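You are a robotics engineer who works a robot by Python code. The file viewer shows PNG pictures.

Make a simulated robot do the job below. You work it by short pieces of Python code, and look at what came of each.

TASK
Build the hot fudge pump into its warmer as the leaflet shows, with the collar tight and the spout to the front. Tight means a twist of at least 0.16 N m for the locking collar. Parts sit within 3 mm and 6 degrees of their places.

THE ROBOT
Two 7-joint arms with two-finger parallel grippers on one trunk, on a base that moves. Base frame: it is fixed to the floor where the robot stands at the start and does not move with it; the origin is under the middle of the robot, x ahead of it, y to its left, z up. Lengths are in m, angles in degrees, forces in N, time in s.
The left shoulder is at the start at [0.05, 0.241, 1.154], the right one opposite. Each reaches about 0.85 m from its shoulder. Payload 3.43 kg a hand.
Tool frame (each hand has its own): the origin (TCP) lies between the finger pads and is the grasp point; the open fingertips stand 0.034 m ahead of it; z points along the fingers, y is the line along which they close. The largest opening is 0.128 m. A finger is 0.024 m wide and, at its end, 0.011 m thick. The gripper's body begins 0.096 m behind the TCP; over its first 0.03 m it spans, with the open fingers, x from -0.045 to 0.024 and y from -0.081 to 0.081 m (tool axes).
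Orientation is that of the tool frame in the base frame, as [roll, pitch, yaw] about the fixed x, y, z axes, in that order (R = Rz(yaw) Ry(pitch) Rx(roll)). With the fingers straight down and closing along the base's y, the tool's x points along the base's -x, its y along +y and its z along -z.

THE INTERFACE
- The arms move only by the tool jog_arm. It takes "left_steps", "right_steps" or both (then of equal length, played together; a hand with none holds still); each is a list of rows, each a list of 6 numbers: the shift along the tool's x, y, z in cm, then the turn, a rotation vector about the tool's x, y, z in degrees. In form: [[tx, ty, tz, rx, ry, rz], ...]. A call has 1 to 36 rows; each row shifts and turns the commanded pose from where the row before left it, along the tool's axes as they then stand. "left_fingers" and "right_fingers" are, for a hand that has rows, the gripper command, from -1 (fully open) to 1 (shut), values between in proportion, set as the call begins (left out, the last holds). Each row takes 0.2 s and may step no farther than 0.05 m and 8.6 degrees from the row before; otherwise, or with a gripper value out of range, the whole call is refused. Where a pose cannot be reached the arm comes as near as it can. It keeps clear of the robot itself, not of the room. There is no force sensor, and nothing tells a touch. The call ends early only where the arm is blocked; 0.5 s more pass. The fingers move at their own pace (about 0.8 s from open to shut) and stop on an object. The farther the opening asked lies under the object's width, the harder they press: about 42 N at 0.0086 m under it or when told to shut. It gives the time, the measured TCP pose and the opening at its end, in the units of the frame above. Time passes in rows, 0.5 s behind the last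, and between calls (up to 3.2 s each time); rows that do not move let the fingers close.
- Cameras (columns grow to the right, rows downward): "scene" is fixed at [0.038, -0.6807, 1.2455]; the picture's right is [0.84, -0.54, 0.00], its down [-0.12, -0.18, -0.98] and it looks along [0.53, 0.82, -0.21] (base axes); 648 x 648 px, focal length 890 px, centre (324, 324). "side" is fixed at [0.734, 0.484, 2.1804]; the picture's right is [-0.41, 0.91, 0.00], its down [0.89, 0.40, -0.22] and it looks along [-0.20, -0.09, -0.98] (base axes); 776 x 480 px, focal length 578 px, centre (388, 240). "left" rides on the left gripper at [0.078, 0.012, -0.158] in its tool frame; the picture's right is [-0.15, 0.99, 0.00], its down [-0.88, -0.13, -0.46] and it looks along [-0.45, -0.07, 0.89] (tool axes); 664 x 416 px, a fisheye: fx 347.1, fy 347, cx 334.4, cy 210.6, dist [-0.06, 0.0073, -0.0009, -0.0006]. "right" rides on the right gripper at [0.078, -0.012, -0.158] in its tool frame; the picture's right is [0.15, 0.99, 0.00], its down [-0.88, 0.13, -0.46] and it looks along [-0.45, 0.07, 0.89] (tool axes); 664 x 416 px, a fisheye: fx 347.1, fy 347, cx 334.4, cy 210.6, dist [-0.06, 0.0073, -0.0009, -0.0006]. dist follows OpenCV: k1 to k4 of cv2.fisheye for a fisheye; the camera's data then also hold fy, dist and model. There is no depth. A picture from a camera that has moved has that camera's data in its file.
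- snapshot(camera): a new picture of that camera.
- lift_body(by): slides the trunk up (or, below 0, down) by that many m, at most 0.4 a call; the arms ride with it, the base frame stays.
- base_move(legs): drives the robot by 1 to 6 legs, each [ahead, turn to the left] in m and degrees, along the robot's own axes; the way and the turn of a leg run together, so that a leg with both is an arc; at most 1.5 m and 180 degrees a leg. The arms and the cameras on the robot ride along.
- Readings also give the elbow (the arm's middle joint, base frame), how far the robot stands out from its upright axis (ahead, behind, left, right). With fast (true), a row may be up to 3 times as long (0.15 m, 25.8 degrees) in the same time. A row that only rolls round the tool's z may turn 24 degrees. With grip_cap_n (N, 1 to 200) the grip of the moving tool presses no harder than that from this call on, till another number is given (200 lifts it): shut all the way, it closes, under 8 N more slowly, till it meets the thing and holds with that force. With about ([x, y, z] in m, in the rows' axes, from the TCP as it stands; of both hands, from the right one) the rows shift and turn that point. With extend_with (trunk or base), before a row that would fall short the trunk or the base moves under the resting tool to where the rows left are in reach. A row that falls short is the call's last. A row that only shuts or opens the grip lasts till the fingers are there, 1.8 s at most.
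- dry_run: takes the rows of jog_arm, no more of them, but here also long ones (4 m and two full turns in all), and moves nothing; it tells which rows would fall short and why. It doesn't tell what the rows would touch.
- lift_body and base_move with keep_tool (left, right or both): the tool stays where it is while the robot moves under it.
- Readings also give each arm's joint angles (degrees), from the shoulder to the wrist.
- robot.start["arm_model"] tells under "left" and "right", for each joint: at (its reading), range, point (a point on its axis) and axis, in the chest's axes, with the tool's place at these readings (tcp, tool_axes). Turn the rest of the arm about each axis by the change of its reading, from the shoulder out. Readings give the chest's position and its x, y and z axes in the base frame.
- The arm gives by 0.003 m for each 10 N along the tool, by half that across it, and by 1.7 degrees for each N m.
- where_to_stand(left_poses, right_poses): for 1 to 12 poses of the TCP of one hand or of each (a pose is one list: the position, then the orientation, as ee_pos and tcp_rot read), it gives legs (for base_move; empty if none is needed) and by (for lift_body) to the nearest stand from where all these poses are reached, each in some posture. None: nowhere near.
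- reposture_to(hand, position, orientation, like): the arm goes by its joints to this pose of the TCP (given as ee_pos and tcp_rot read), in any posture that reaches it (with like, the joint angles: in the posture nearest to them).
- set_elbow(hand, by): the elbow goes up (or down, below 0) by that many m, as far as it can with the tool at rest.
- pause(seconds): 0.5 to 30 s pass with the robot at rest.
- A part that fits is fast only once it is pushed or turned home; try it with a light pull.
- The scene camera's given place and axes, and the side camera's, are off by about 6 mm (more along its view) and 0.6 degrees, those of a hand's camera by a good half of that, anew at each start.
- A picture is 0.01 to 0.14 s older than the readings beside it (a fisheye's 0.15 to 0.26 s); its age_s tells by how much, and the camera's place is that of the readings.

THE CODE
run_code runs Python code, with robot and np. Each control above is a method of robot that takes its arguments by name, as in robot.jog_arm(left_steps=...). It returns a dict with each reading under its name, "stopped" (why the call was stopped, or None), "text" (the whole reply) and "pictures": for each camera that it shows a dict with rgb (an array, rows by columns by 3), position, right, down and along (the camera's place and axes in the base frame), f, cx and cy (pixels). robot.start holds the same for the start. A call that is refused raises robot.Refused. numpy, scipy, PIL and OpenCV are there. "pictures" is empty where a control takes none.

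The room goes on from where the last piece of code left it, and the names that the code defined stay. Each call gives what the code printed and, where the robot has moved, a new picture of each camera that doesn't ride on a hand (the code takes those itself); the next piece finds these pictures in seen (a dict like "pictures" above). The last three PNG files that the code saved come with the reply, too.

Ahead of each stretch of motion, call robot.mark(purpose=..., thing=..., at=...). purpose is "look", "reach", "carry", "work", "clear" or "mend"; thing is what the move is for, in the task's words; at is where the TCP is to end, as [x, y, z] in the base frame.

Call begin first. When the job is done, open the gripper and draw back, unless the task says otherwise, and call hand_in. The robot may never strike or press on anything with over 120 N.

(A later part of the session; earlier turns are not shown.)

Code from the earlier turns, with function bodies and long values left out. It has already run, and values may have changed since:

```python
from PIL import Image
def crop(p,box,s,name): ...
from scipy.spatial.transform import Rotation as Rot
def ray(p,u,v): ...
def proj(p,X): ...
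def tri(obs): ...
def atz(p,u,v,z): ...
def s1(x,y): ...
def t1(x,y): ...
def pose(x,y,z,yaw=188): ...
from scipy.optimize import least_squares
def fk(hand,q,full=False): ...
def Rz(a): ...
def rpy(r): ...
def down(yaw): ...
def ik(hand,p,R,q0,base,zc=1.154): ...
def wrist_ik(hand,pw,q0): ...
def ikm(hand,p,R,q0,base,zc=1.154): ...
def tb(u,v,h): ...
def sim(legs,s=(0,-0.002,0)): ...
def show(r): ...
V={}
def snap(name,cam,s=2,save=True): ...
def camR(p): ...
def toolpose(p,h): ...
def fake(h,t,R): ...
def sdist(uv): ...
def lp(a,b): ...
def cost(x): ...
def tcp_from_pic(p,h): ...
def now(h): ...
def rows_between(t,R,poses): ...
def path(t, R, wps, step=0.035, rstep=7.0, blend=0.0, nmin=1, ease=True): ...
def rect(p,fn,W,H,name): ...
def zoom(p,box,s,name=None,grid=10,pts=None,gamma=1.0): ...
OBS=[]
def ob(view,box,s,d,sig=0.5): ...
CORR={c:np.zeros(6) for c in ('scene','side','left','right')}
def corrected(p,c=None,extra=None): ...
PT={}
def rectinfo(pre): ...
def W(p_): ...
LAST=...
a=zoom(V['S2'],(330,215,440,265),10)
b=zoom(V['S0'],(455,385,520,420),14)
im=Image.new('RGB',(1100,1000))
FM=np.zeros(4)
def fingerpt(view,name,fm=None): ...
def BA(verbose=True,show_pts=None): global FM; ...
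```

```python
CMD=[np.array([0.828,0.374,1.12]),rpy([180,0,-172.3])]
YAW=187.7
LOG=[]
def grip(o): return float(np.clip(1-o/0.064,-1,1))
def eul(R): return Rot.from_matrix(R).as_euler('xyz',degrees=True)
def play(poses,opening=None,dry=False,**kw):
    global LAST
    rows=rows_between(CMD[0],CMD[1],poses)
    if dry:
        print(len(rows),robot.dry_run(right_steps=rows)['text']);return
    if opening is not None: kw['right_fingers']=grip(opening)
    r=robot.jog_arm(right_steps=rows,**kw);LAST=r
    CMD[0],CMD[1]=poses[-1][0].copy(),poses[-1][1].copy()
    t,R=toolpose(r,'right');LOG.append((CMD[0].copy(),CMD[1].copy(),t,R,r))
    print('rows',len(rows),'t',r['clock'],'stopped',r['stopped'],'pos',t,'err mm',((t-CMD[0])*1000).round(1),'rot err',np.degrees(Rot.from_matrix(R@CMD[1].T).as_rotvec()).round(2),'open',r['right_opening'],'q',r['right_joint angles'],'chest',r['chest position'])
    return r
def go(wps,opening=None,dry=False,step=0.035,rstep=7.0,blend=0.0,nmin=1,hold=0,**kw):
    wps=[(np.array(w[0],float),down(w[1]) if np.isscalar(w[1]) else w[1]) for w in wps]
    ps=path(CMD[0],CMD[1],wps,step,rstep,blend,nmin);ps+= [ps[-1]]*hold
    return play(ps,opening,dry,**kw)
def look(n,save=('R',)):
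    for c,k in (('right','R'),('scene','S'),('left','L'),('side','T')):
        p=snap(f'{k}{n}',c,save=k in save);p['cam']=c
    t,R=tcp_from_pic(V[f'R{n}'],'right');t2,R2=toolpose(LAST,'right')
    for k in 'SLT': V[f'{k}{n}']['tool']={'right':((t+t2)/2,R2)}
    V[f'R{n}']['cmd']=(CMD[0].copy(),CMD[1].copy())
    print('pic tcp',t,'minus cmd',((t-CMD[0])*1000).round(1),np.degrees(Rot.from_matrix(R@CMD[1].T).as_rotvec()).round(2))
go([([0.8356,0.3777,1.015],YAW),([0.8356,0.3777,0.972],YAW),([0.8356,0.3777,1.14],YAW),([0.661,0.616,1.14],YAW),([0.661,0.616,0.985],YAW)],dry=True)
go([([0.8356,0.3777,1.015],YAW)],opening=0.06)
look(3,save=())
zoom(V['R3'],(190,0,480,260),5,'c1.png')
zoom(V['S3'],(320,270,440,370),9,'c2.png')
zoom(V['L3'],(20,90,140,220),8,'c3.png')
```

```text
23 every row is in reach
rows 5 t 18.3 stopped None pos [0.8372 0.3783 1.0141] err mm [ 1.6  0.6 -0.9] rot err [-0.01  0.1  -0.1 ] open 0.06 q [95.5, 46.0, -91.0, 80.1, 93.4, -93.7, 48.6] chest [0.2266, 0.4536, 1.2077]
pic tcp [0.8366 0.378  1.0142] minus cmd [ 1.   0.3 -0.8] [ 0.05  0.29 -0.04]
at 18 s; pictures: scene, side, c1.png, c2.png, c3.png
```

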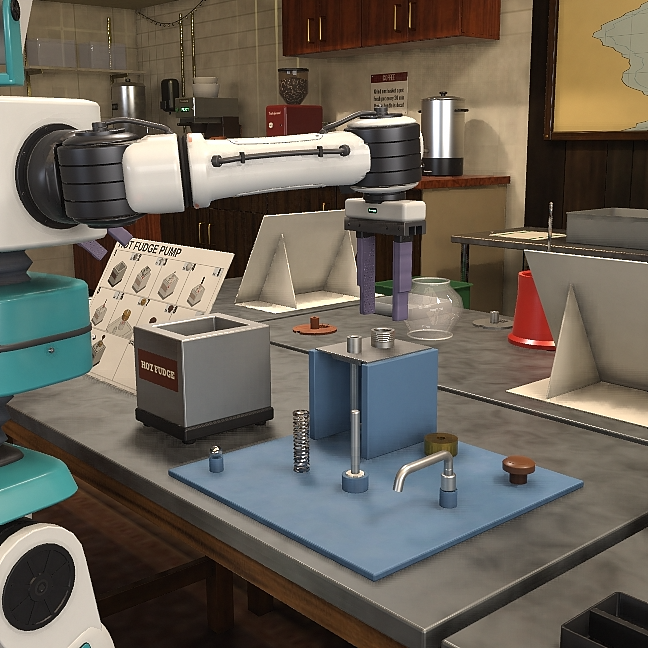

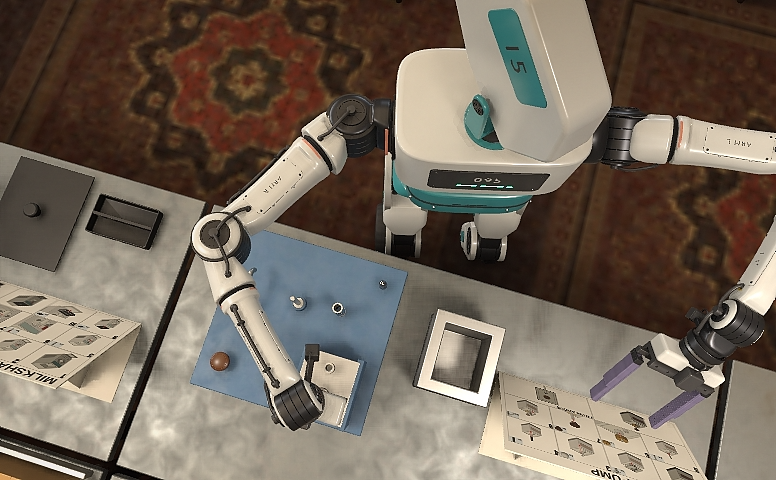

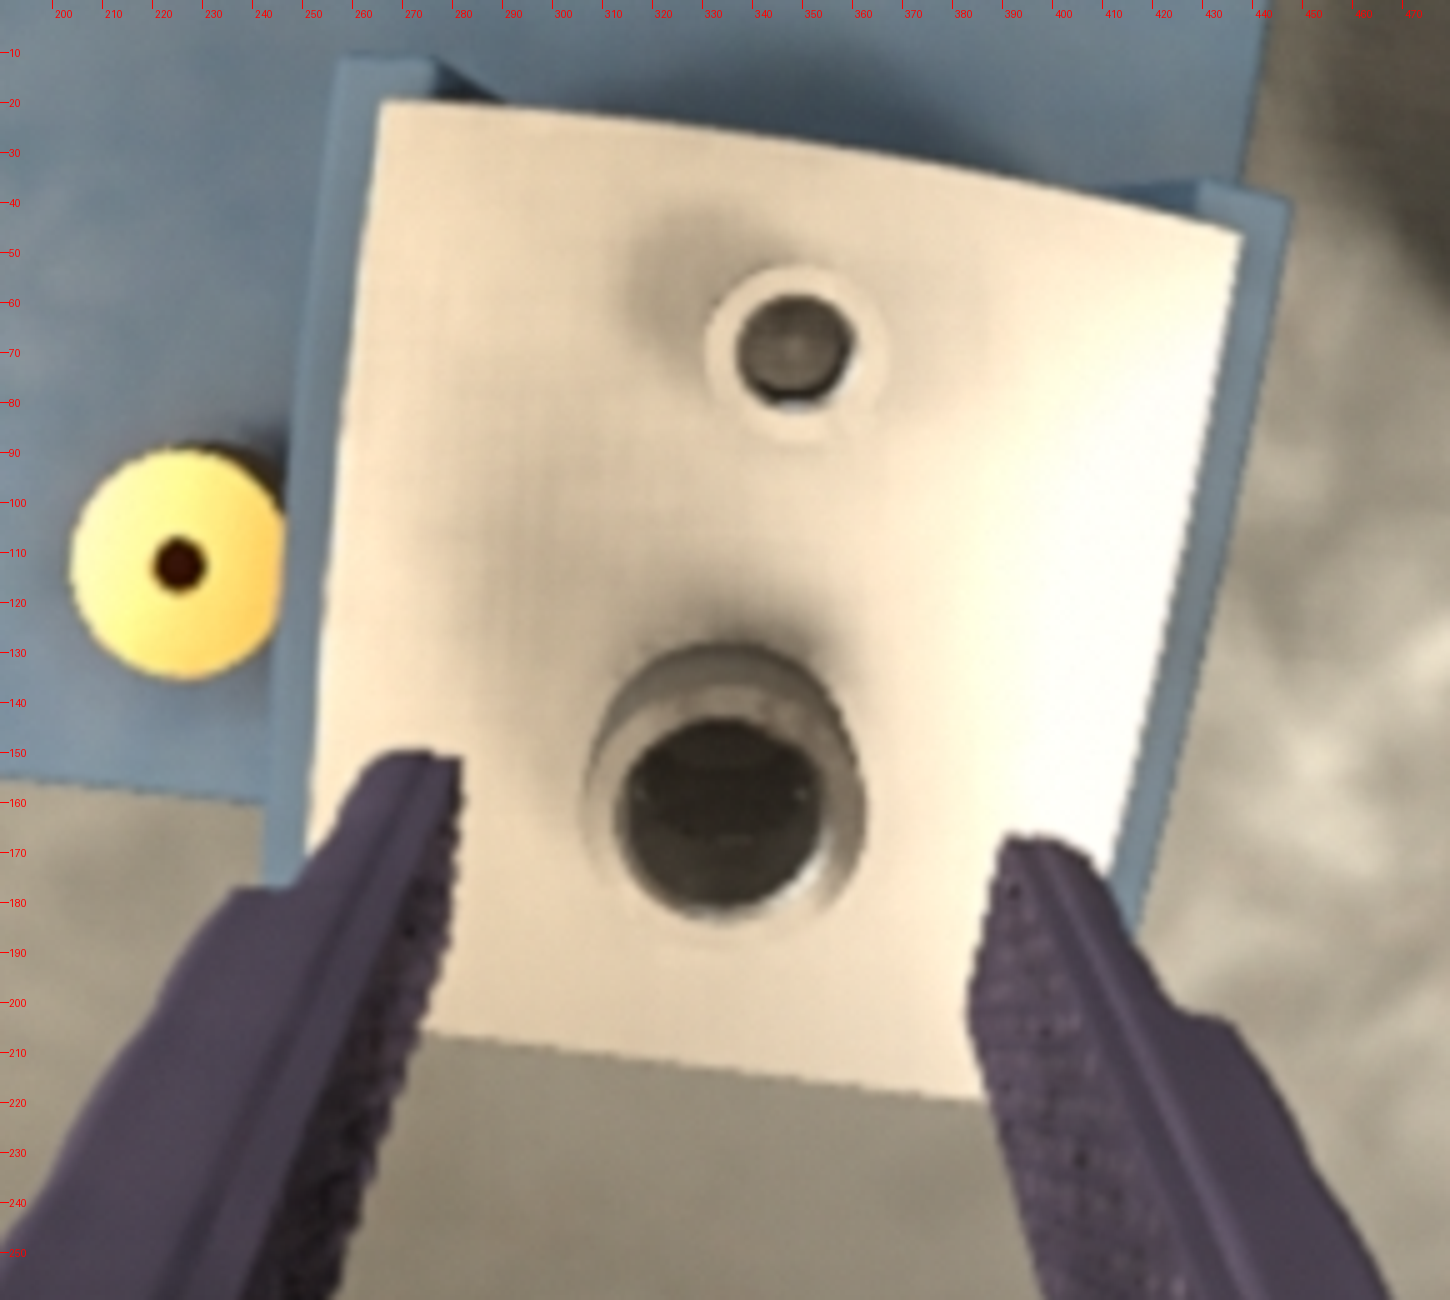

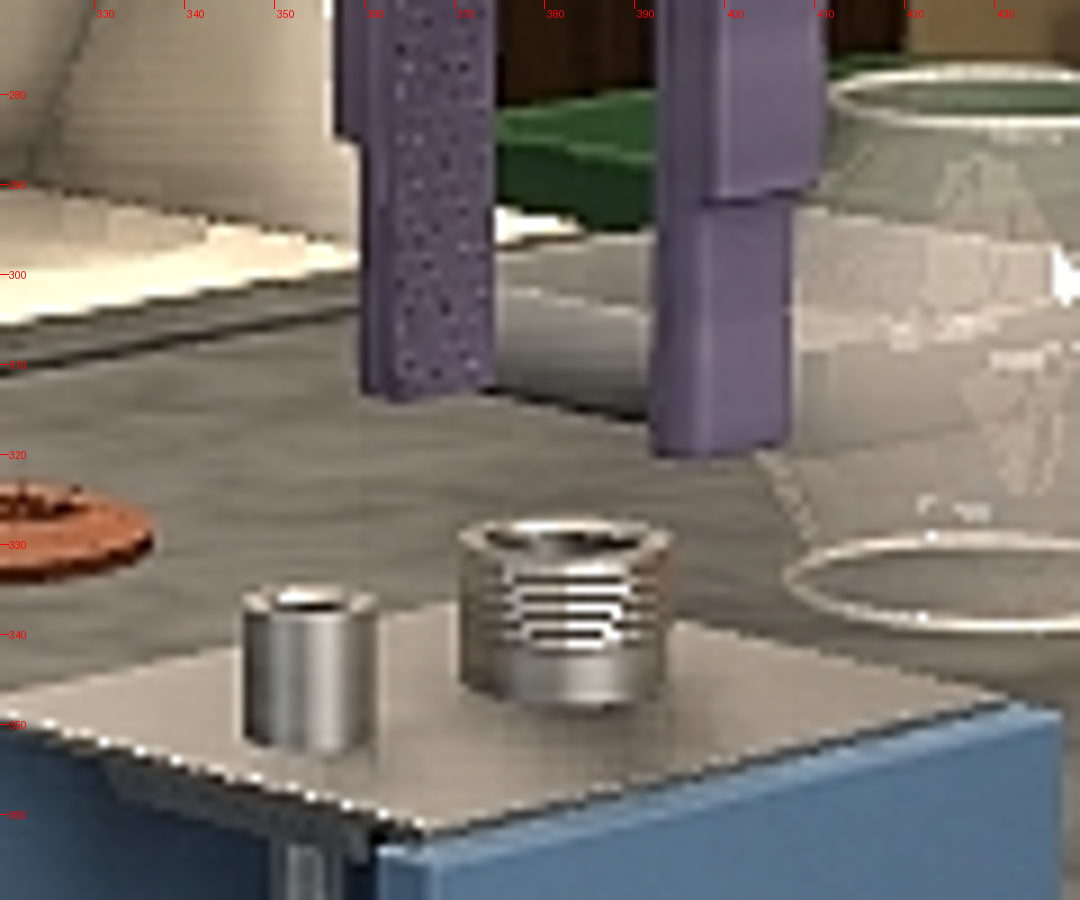

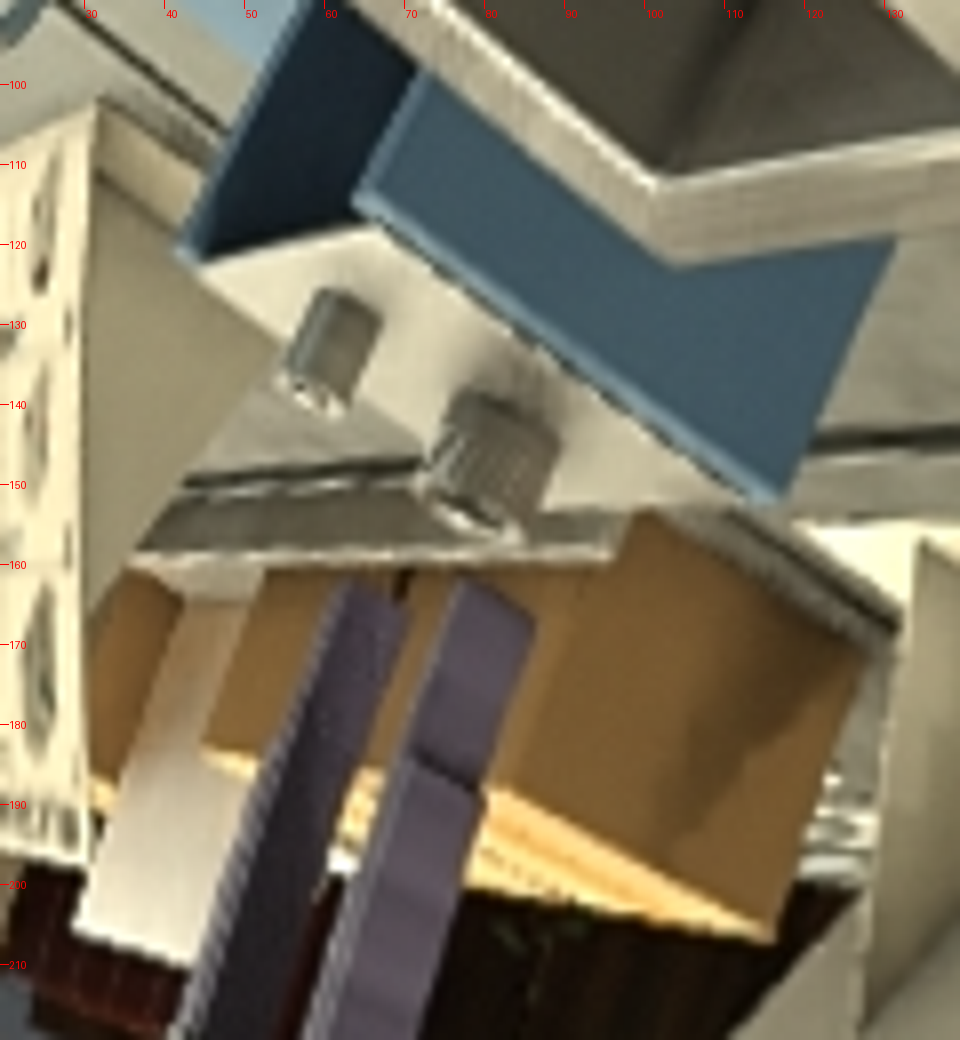

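```python
ob('R3',(190,0),5,dict(lidFR=(381,100),lidFL=(1243,233),neck=(722,819),outlet=(796,353),collar=(179,564)),0.4)
ob('R3',(190,0),5,{'@right+-':(464,757),'@right++':(1003,834),'@right-+':(966,1010)},0.6)
ob('S3',(320,270),9,{'@right++':(397,403),'@right-+':(494,389),'@right+-':(652,455)},0.5)
ob('L3',(20,90),8,dict(lidFR=(198,266),lidFL=(368,224),neck=(470,507),outlet=(310,394),wBR=(675,268),iBR=(660,180)),0.6)
V['L2']['extra']=np.zeros(6)
BA()
for k in('lid','w','i'): rectinfo(k)
def C(n): return corrected(V[n],None,V[n].get('extra'))
def circ(c,r,n=24,R=np.eye(3)):
    a=np.linspace(0,2*np.pi,n,endpoint=False);return np.array(c)+(np.c_[np.cos(a),np.sin(a),0*a]*r)@R.T
p=C('R3');pts=np.vstack([circ(PT['neck'],0.0175),circ(PT['neck'],0.013),circ(PT['outlet'],0.011),circ(PT['outlet'],0.007),circ(PT['collar'],0.024),circ(PT['collar'],0.006)])
zoom(p,(190,30,400,210),7,'c1.png',pts=proj(p,pts))
```

```text
scene [ -5.4   0.8 -13.1] [0.51 0.48 0.33] sd [1.3 1.6 2.7] [0.05 0.05 0.12]
side [ 1.2 -0.9 -6.2] [0.03 0.05 0.02] sd [3.1 3.2 2.7] [0.15 0.14 0.1 ]
left [0.2 0.8 9. ] [-0.07  0.05 -0.12] sd [0.8 1.  1.4] [0.16 0.11 0.11]
right [0.3 1.4 7. ] [-0.12  0.09  0.06] sd [0.5 0.8 1.3] [0.14 0.12 0.08]
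finger [ 0.3 -0.4  1.2 -0.5] [0.5 0.1 0.2 1.3]
ball [0.5509 0.3887 0.821 ] [1.  0.9 1.5]
collar [0.8582 0.2641 0.8145] [0.9 0.7 1.6]
iBL [0.6959 0.673  0.9497] [0.9 0.9 1.3]
iBR [0.7098 0.572  0.949 ] [0.8 0.8 1.3]
iFL [0.574  0.6556 0.9487] [0.9 0.9 1.3]
iFR [0.5883 0.5546 0.949 ] [0.9 0.9 1.4]
lidBL [0.8753 0.442  0.9348] [1.  0.8 2.3]
lidBR [0.8915 0.3266 0.9346] [0.8 0.6 1.6]
lidFL [0.7408 0.4238 0.9348] [0.7 0.5 1.4]
lidFR [0.7566 0.3087 0.9354] [0.7 0.5 1.4]
matBR [0.9459 0.0714 0.7906] [1.2 1.1 1.9]
matFL [0.497  0.4314 0.7876] [1.2 1.1 1.8]
matFR [0.5546 0.0179 0.7894] [1.4 1.4 1.7]
neck [0.8354 0.3777 0.9599] [0.7 0.5 1.5]
outlet [0.7761 0.3698 0.9582] [0.7 0.5 1.4]
rod [0.675  0.2247 0.8979] [0.9 0.7 1.5]
spring [0.6515 0.3224 0.876 ] [0.9 0.7 1.5]
wBL [0.7143 0.6987 0.9491] [0.9 0.9 1.3]
wBR [0.7347 0.5511 0.9495] [0.8 0.8 1.3]
wFL [0.5494 0.6762 0.9479] [0.9 0.9 1.3]
wFR [0.5695 0.529  0.9489] [0.9 0.8 1.3]
cost 59.77942198579249 310 [('L1', 'matFL', [-0.6, 1.1]), ('L1', '@left+-', [1.2, -0.5]), ('L2', 'wBR', [-0.7, -0.8]), ('L2', 'lidFR', [0.2, -1.0]), ('L3', 'lidFL', [1.3, 0.0]), ('L3', 'iBR', [0.7, 0.9]), ('R1', 'lidFR', [-1.3, 0.1]), ('R1', 'wBR', [0.2, 1.0]), ('R1', 'matFL', [0.6, -1.0]), ('S0', 'matFR', [-1.2, 0.3])]
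lid centre [0.816  0.3753 0.9349] size 0.1359 0.1163 yaw 7.63 7.91
w centre [0.642  0.6138 0.9489] size 0.1666 0.1488 yaw 7.7 7.83
i centre [0.642  0.6138 0.9491] size 0.1229 0.102 yaw 8.12 7.94
at 18 s; pictures: c1.png
```

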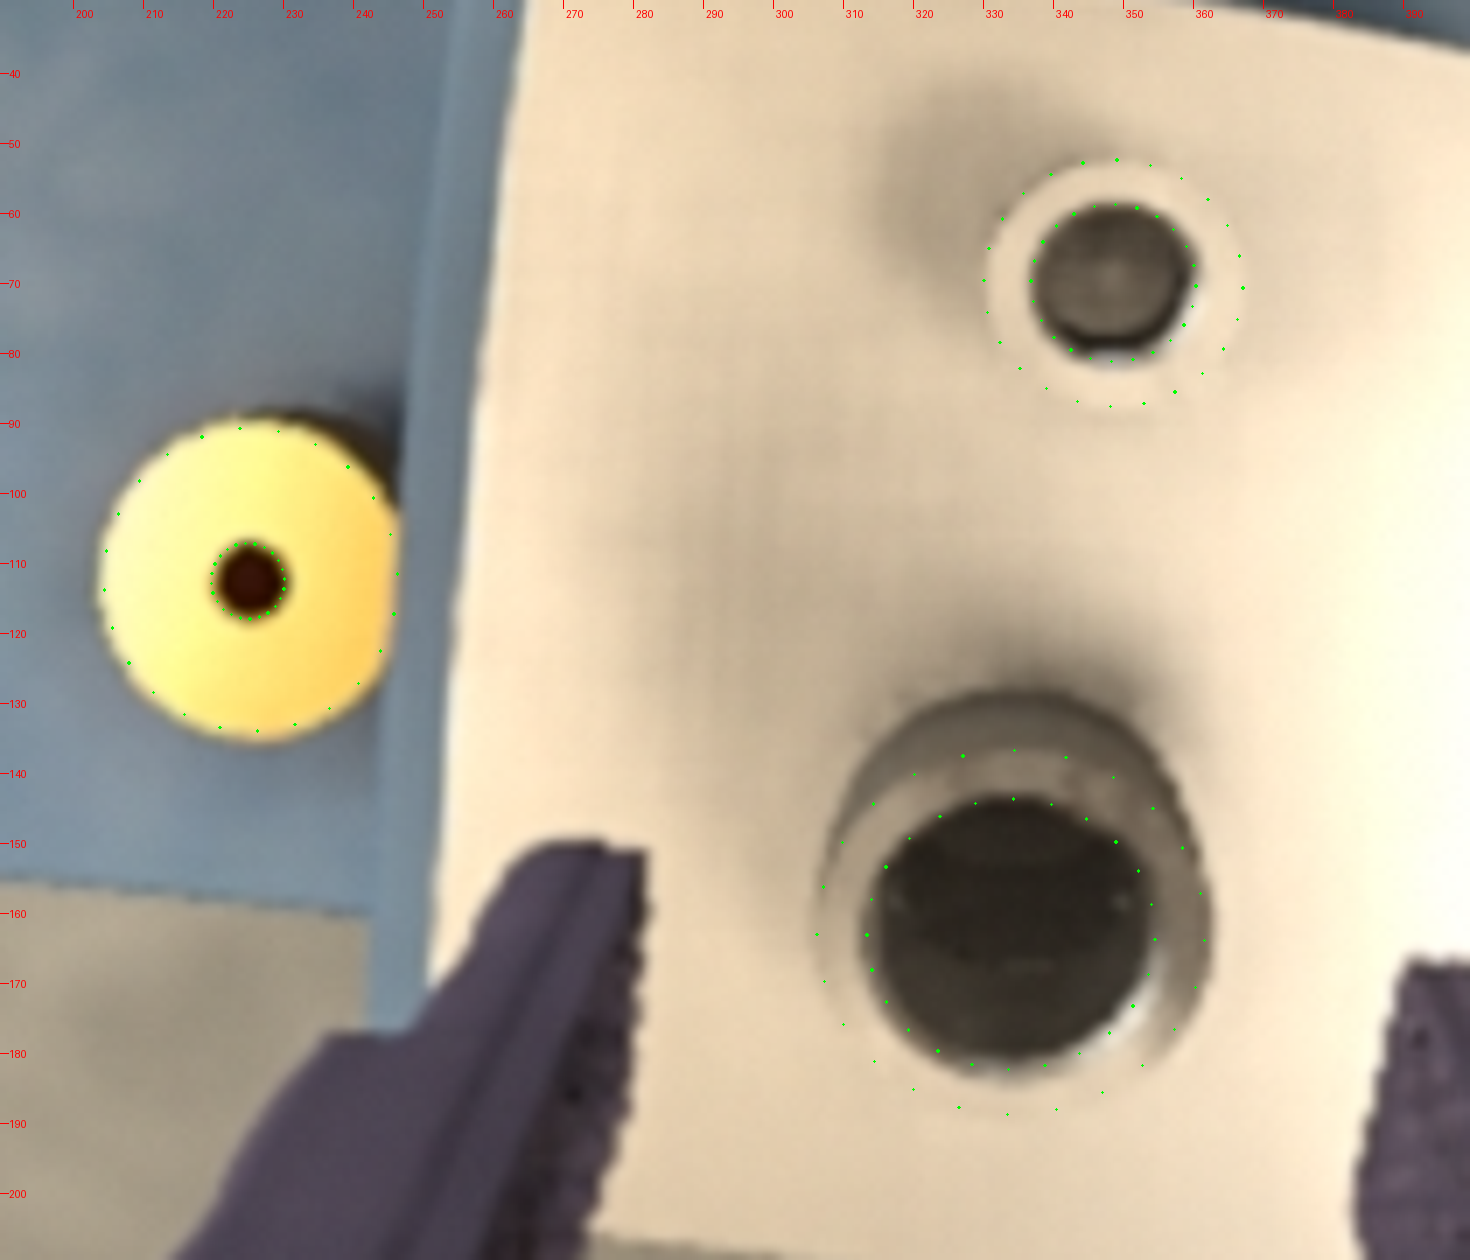

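```python
def true_tcp(n):
    p=V[n];t,R=tcp_from_pic(p,'right');e=p.get('extra',np.zeros(6));Cc=camR(p)
    cam=np.array(p['position']);dR=Rot.from_rotvec(Cc@e[3:]).as_matrix()
    return cam+Cc@e[:3]+dR@(t-cam),dR@R
for n in('R2','R3'): t,R=true_tcp(n);print(n,t,eul(R))
OFF=true_tcp('R3')[0]-CMD[0];print(OFF)
tgt=np.array([PT['neck'][0],PT['neck'][1],0.972])-OFF
go([(tgt,YAW)],step=0.02)
r=play([(CMD[0],CMD[1])],opening=0.0)
look(4,save=())
zoom(V['R4'],(190,0,480,260),4,'c1.png')
zoom(V['S4'],(300,280,450,380),7,'c2.png')
```

```text
R2 [0.829  0.374  1.1197] [ 179.7192    0.1248 -172.3536]
R3 [0.837  0.378  1.0144] [ 179.9344   -0.2473 -172.3446]
[ 0.0014  0.0003 -0.0006]
rows 4 t 19.5 stopped None pos [0.8335 0.3781 0.9741] err mm [-0.5  0.6  1.5] rot err [-0.03  0.2  -0.1 ] open 0.06 q [91.1, 46.6, -91.6, 81.6, 91.0, -89.3, 49.4] chest [0.2267, 0.4537, 1.2077]
rows 1 t 20.8 stopped None pos [0.834  0.3777 0.9742] err mm [-0.   0.2  1.6] rot err [-0.01  0.1  -0.1 ] open 0.0356 q [91.1, 46.6, -91.6, 81.5, 91.0, -89.3, 49.3] chest [0.2266, 0.4537, 1.2077]
pic tcp [0.8338 0.3778 0.9728] minus cmd [-0.2  0.3  0.2] [-0.04  0.06 -0.09]
at 21 s; pictures: scene, side, c1.png, c2.png
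```

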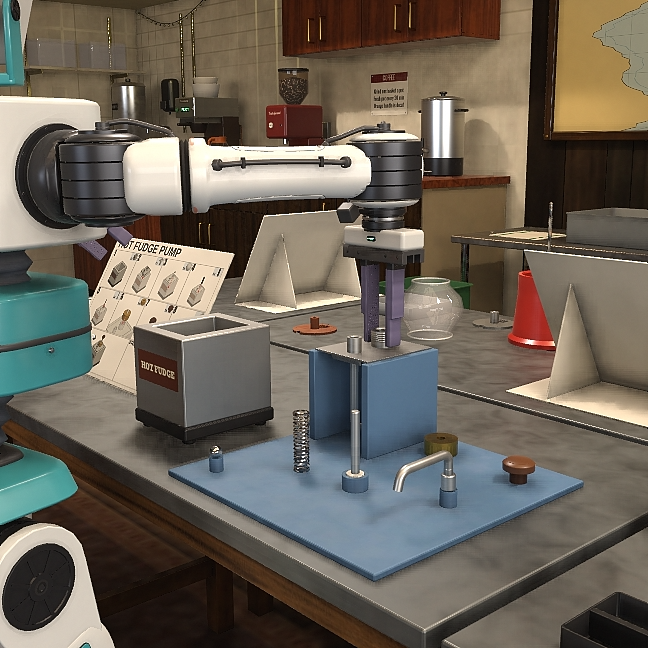

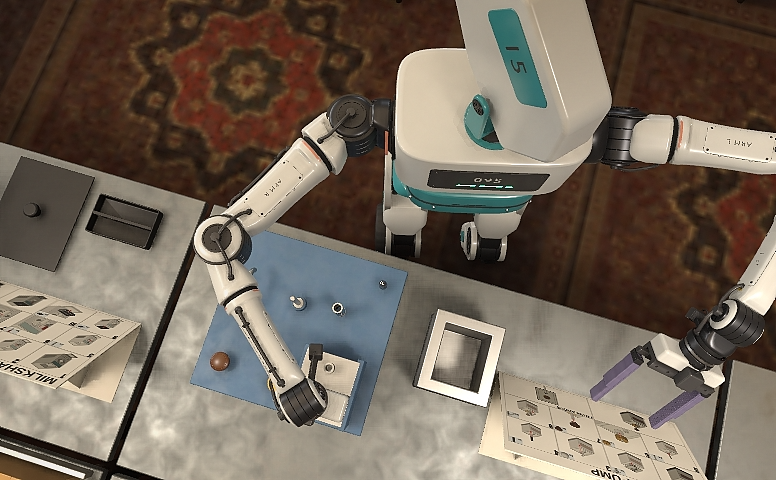

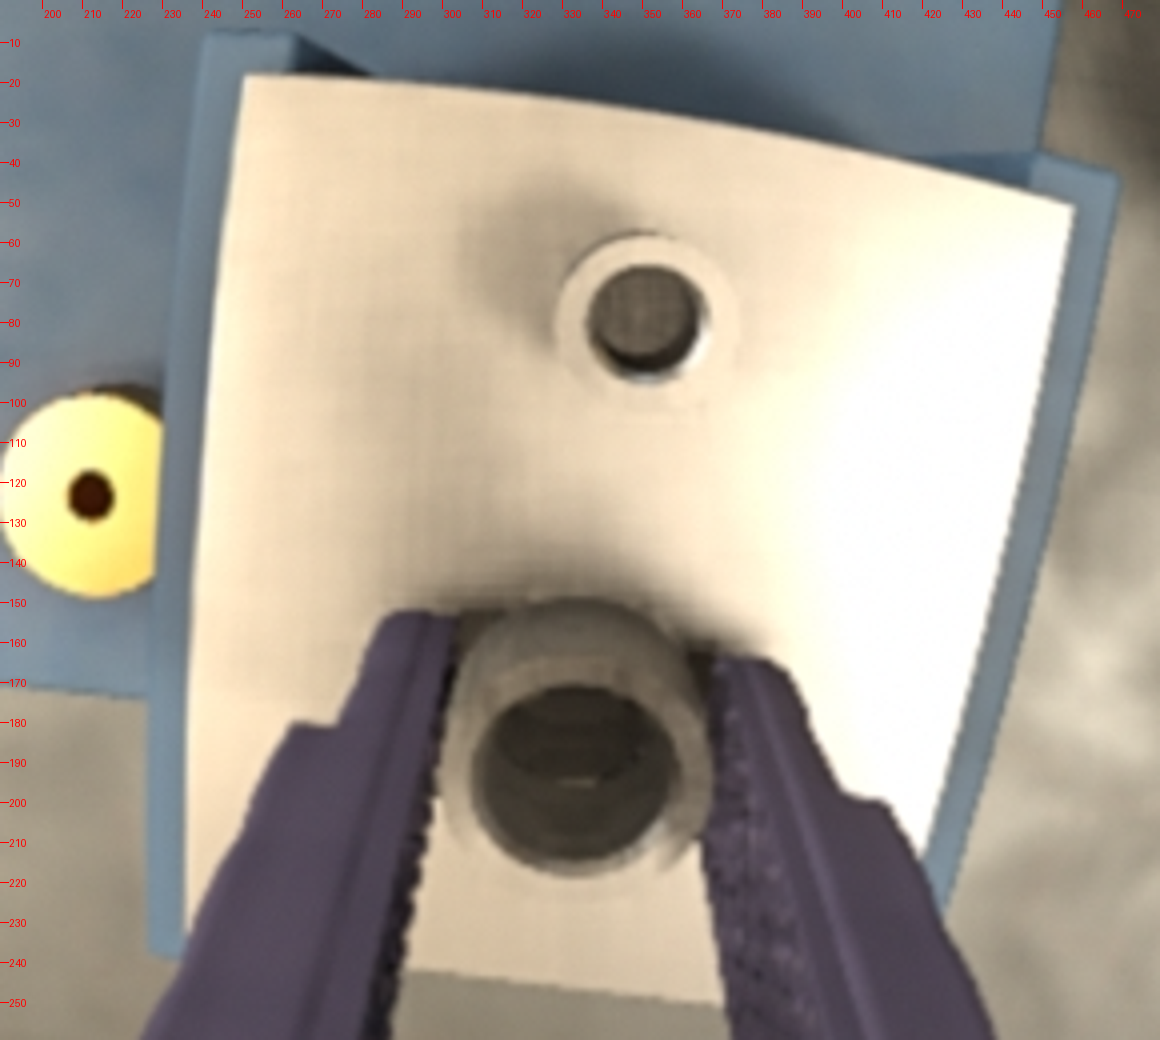

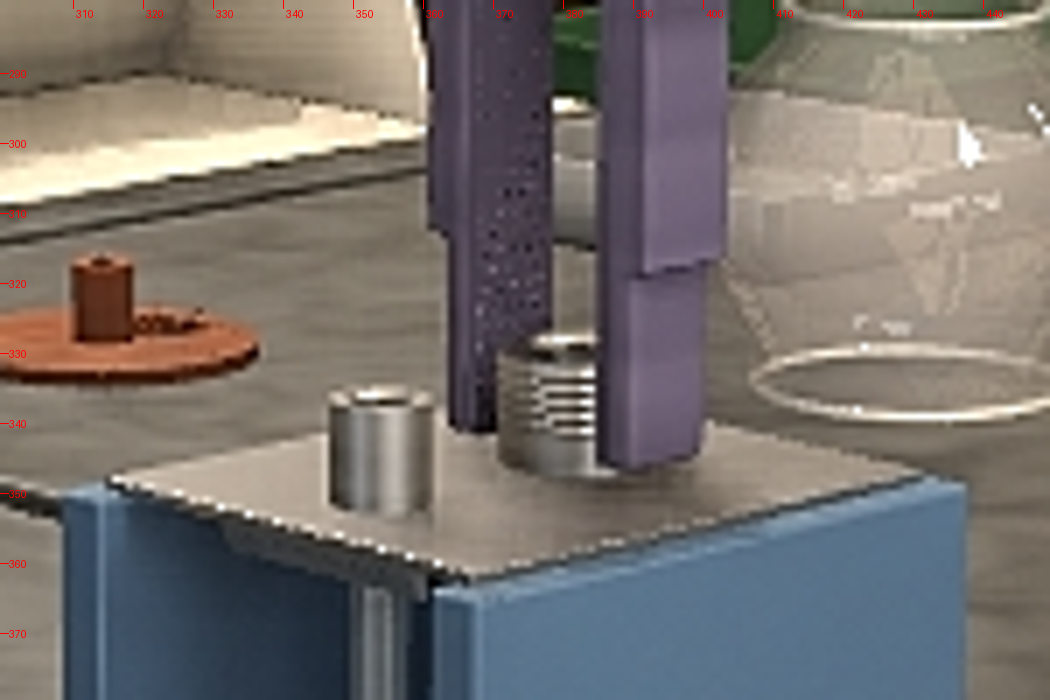

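```python
ob('R4',(190,0),4,dict(lidFR=(244,74),lidFL=(1075,206),neck=(575,780),outlet=(646,323),collar=(91,496)),0.45)
BA(show_pts=['neck','outlet','lidFR','lidFL','collar'])
t4,R4=true_tcp('R4');print(t4,eul(R4))
inhand=R4.T@(PT['neck']-t4);print('neck in hand',inhand)
wc=(sum(PT['w'+k] for k in('FR','FL','BL','BR'))+sum(PT['i'+k] for k in('FR','FL','BL','BR')))/8
lc=sum(PT['lid'+k] for k in('FR','FL','BL','BR'))/4
NK=wc[:2]+(PT['neck']-lc)[:2];print(wc,NK)
tg_=NK-(down(YAW)@inhand)[:2];print(tg_)
robot.mark(purpose='carry',thing='pump body',at=[float(tg_[0]),float(tg_[1]),0.989])
wp_=[([CMD[0][0],CMD[0][1],1.152],YAW),([tg_[0],tg_[1],1.152],YAW)]
go(wp_,step=0.028,blend=0.02)
look(5,save=('R','L'))
zoom(V['S5'],(120,170,330,360),6,'c2.png')
```

```text
scene [ -5.3   0.8 -13. ] [0.51 0.47 0.35] sd [1.3 1.6 2.6] [0.05 0.05 0.11]
side [ 1.2 -0.9 -6. ] [0.03 0.05 0.02] sd [3.1 3.2 2.7] [0.15 0.14 0.1 ]
left [0.2 0.9 9. ] [-0.06  0.04 -0.13] sd [0.8 1.  1.4] [0.16 0.11 0.11]
right [0.2 1.4 7.2] [-0.1   0.1   0.07] sd [0.4 0.8 1.2] [0.13 0.11 0.08]
finger [ 0.3 -0.4  1.1 -0.5] [0.5 0.1 0.2 1.3]
collar [0.8581 0.2641 0.8145] [0.8 0.6 1.6]
lidFL [0.7407 0.4237 0.9349] [0.7 0.5 1.4]
lidFR [0.7564 0.3087 0.9354] [0.7 0.5 1.4]
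neck [0.8353 0.3778 0.96  ] [0.6 0.4 1.4]
outlet [0.776  0.3697 0.9582] [0.6 0.4 1.4]
cost 60.56844166078771 326 [('L1', 'matFL', [-0.6, 1.1]), ('L1', '@left+-', [1.3, -0.5]), ('L2', 'wBR', [-0.7, -0.9]), ('L2', 'lidFR', [0.2, -1.0]), ('L3', 'lidFL', [1.3, 0.0]), ('L3', 'iBR', [0.7, 0.9]), ('R1', 'lidFR', [-1.3, 0.0]), ('R1', 'wBR', [0.2, 1.1]), ('R1', 'matFL', [0.6, -1.0]), ('S0', 'matFR', [-1.2, 0.3])]
[0.8342 0.3778 0.9726] [-179.9696   -0.0623 -172.393 ]
neck in hand [-0.0011 -0.0002  0.0126]
[0.6419 0.6137 0.949 ] [0.6613 0.6162]
[0.6602 0.6163]
rows 18 t 24.8 stopped None pos [0.6605 0.6172 1.1511] err mm [ 0.3  0.9 -0.9] rot err [-0.  -0.  -0.1] open 0.0356 q [112.4, 10.0, -88.1, 75.6, 110.2, -100.7, 82.3] chest [0.2274, 0.4545, 1.207]
pic tcp [0.6607 0.6173 1.1527] minus cmd [0.6 1.  0.7] [-0.06  0.05 -0.09]
at 25 s; pictures: scene, side, R5.png, L5.png, c2.png
```

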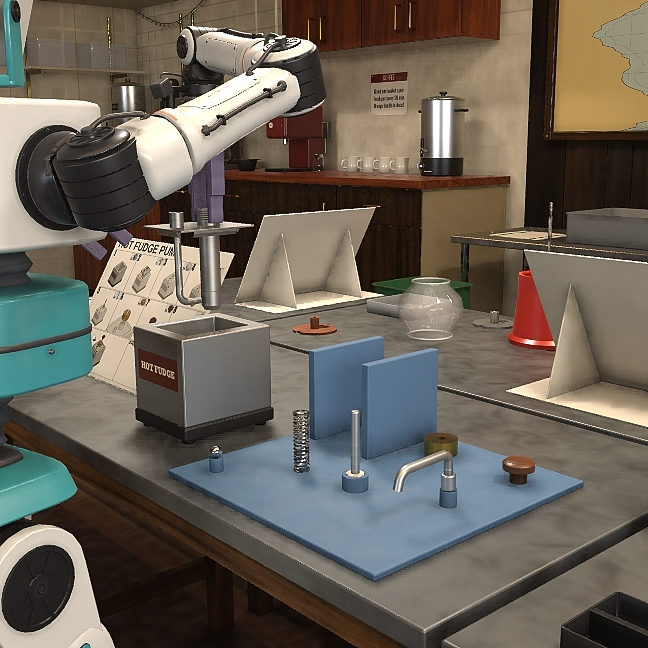

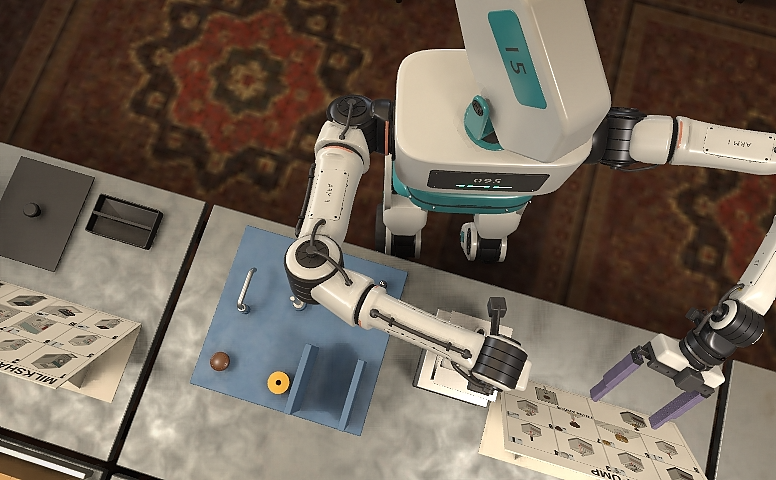

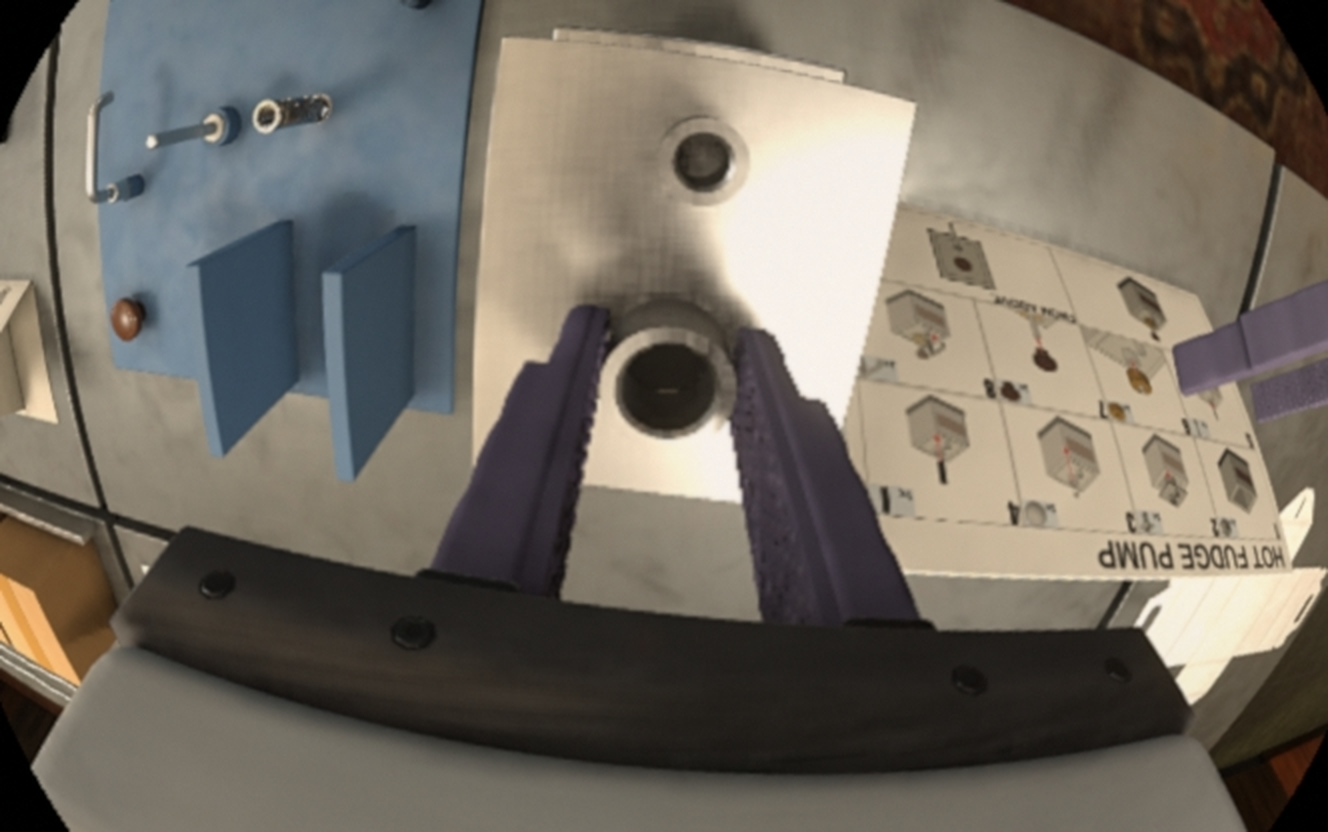

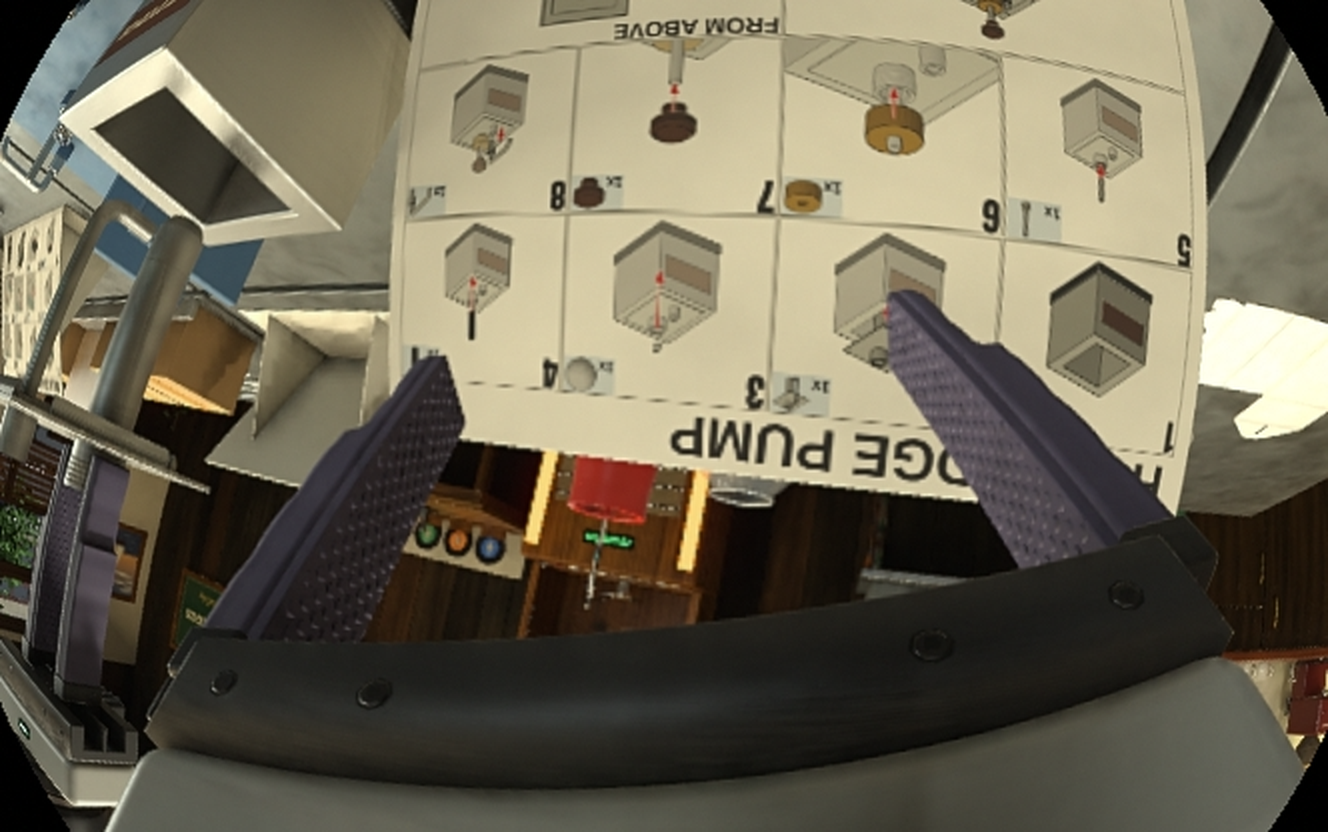

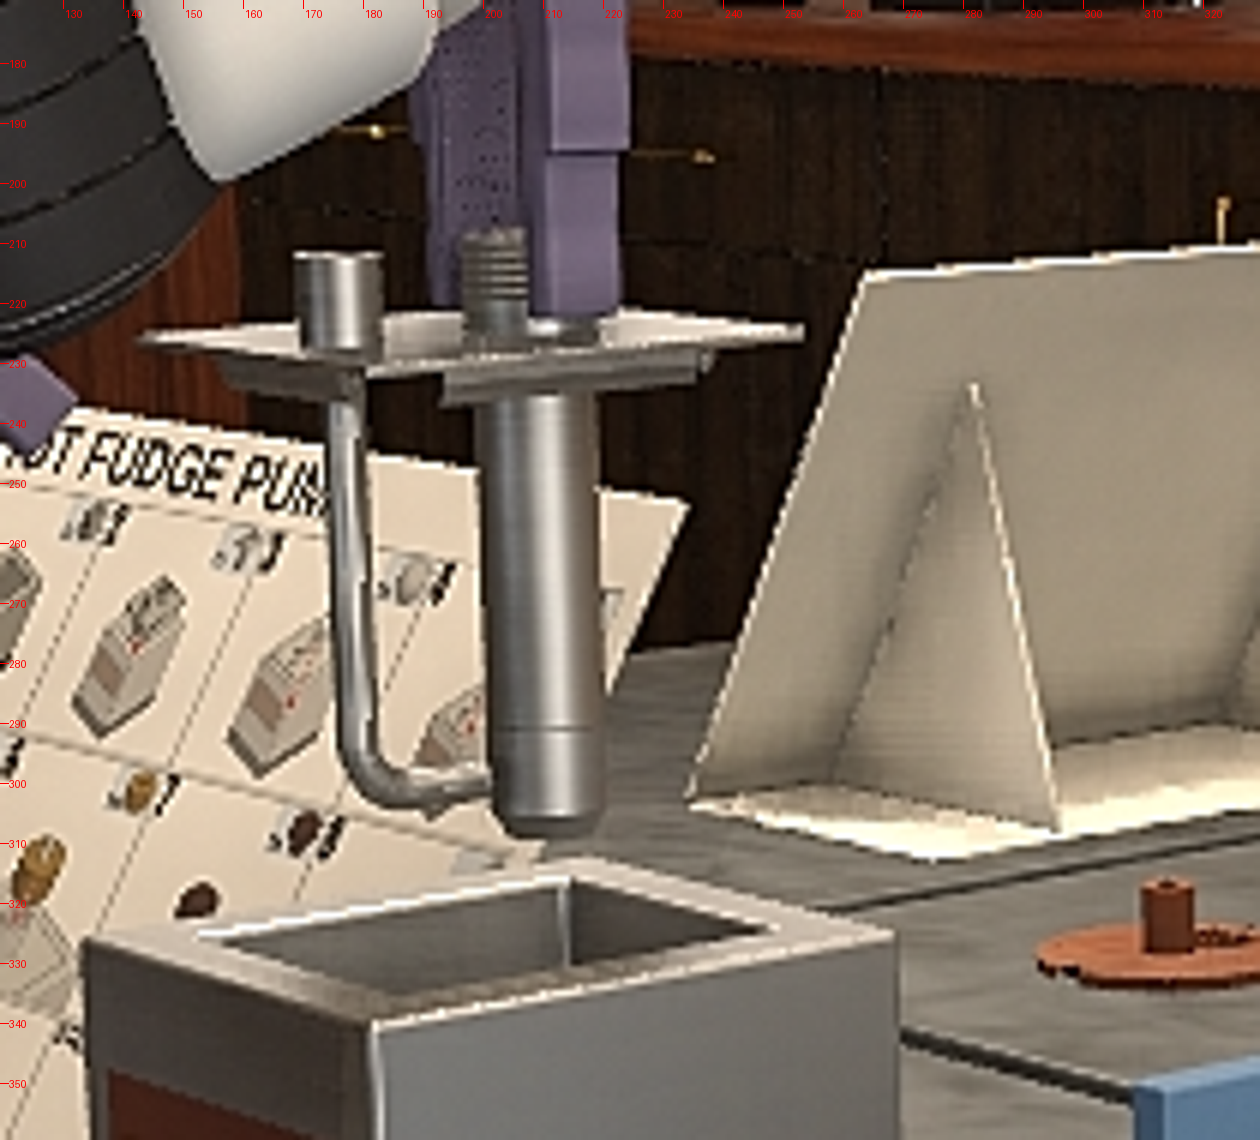

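```python
go([([tg_[0],tg_[1]-0.0005,1.006],YAW)],step=0.028)
look(6,save=())
p=C('R6');t6,R6=true_tcp('R6')
def rectpts(cs,n=8):
    return np.vstack([np.linspace(cs[i],cs[(i+1)%4],n,endpoint=False) for i in range(4)])
K4=('FR','FL','BL','BR')
lidh=[R4.T@(PT['lid'+k]-t4) for k in K4]
pts=np.vstack([rectpts([PT['w'+k] for k in K4]),rectpts([t6+R6@a for a in lidh])])
zoom(p,(190,0,500,290),5,'c1.png',pts=proj(p,pts))
zoom(V['S6'],(120,270,290,370),8,'c2.png')
zoom(V['L6'],(20,10,190,175),6,'c3.png')
```

```text
rows 7 t 26.7 stopped None pos [0.6599 0.6167 1.0067] err mm [-0.3  0.9  0.7] rot err [-0.  -0.  -0.1] open 0.0356 q [99.6, 13.0, -96.5, 86.0, 99.7, -86.4, 86.6] chest [0.2282, 0.4552, 1.2082]
pic tcp [0.6591 0.6153 1.0055] minus cmd [-1.1 -0.5 -0.5] [-0.02  0.12 -0.16]
at 27 s; pictures: scene, side, c1.png, c2.png, c3.png
```

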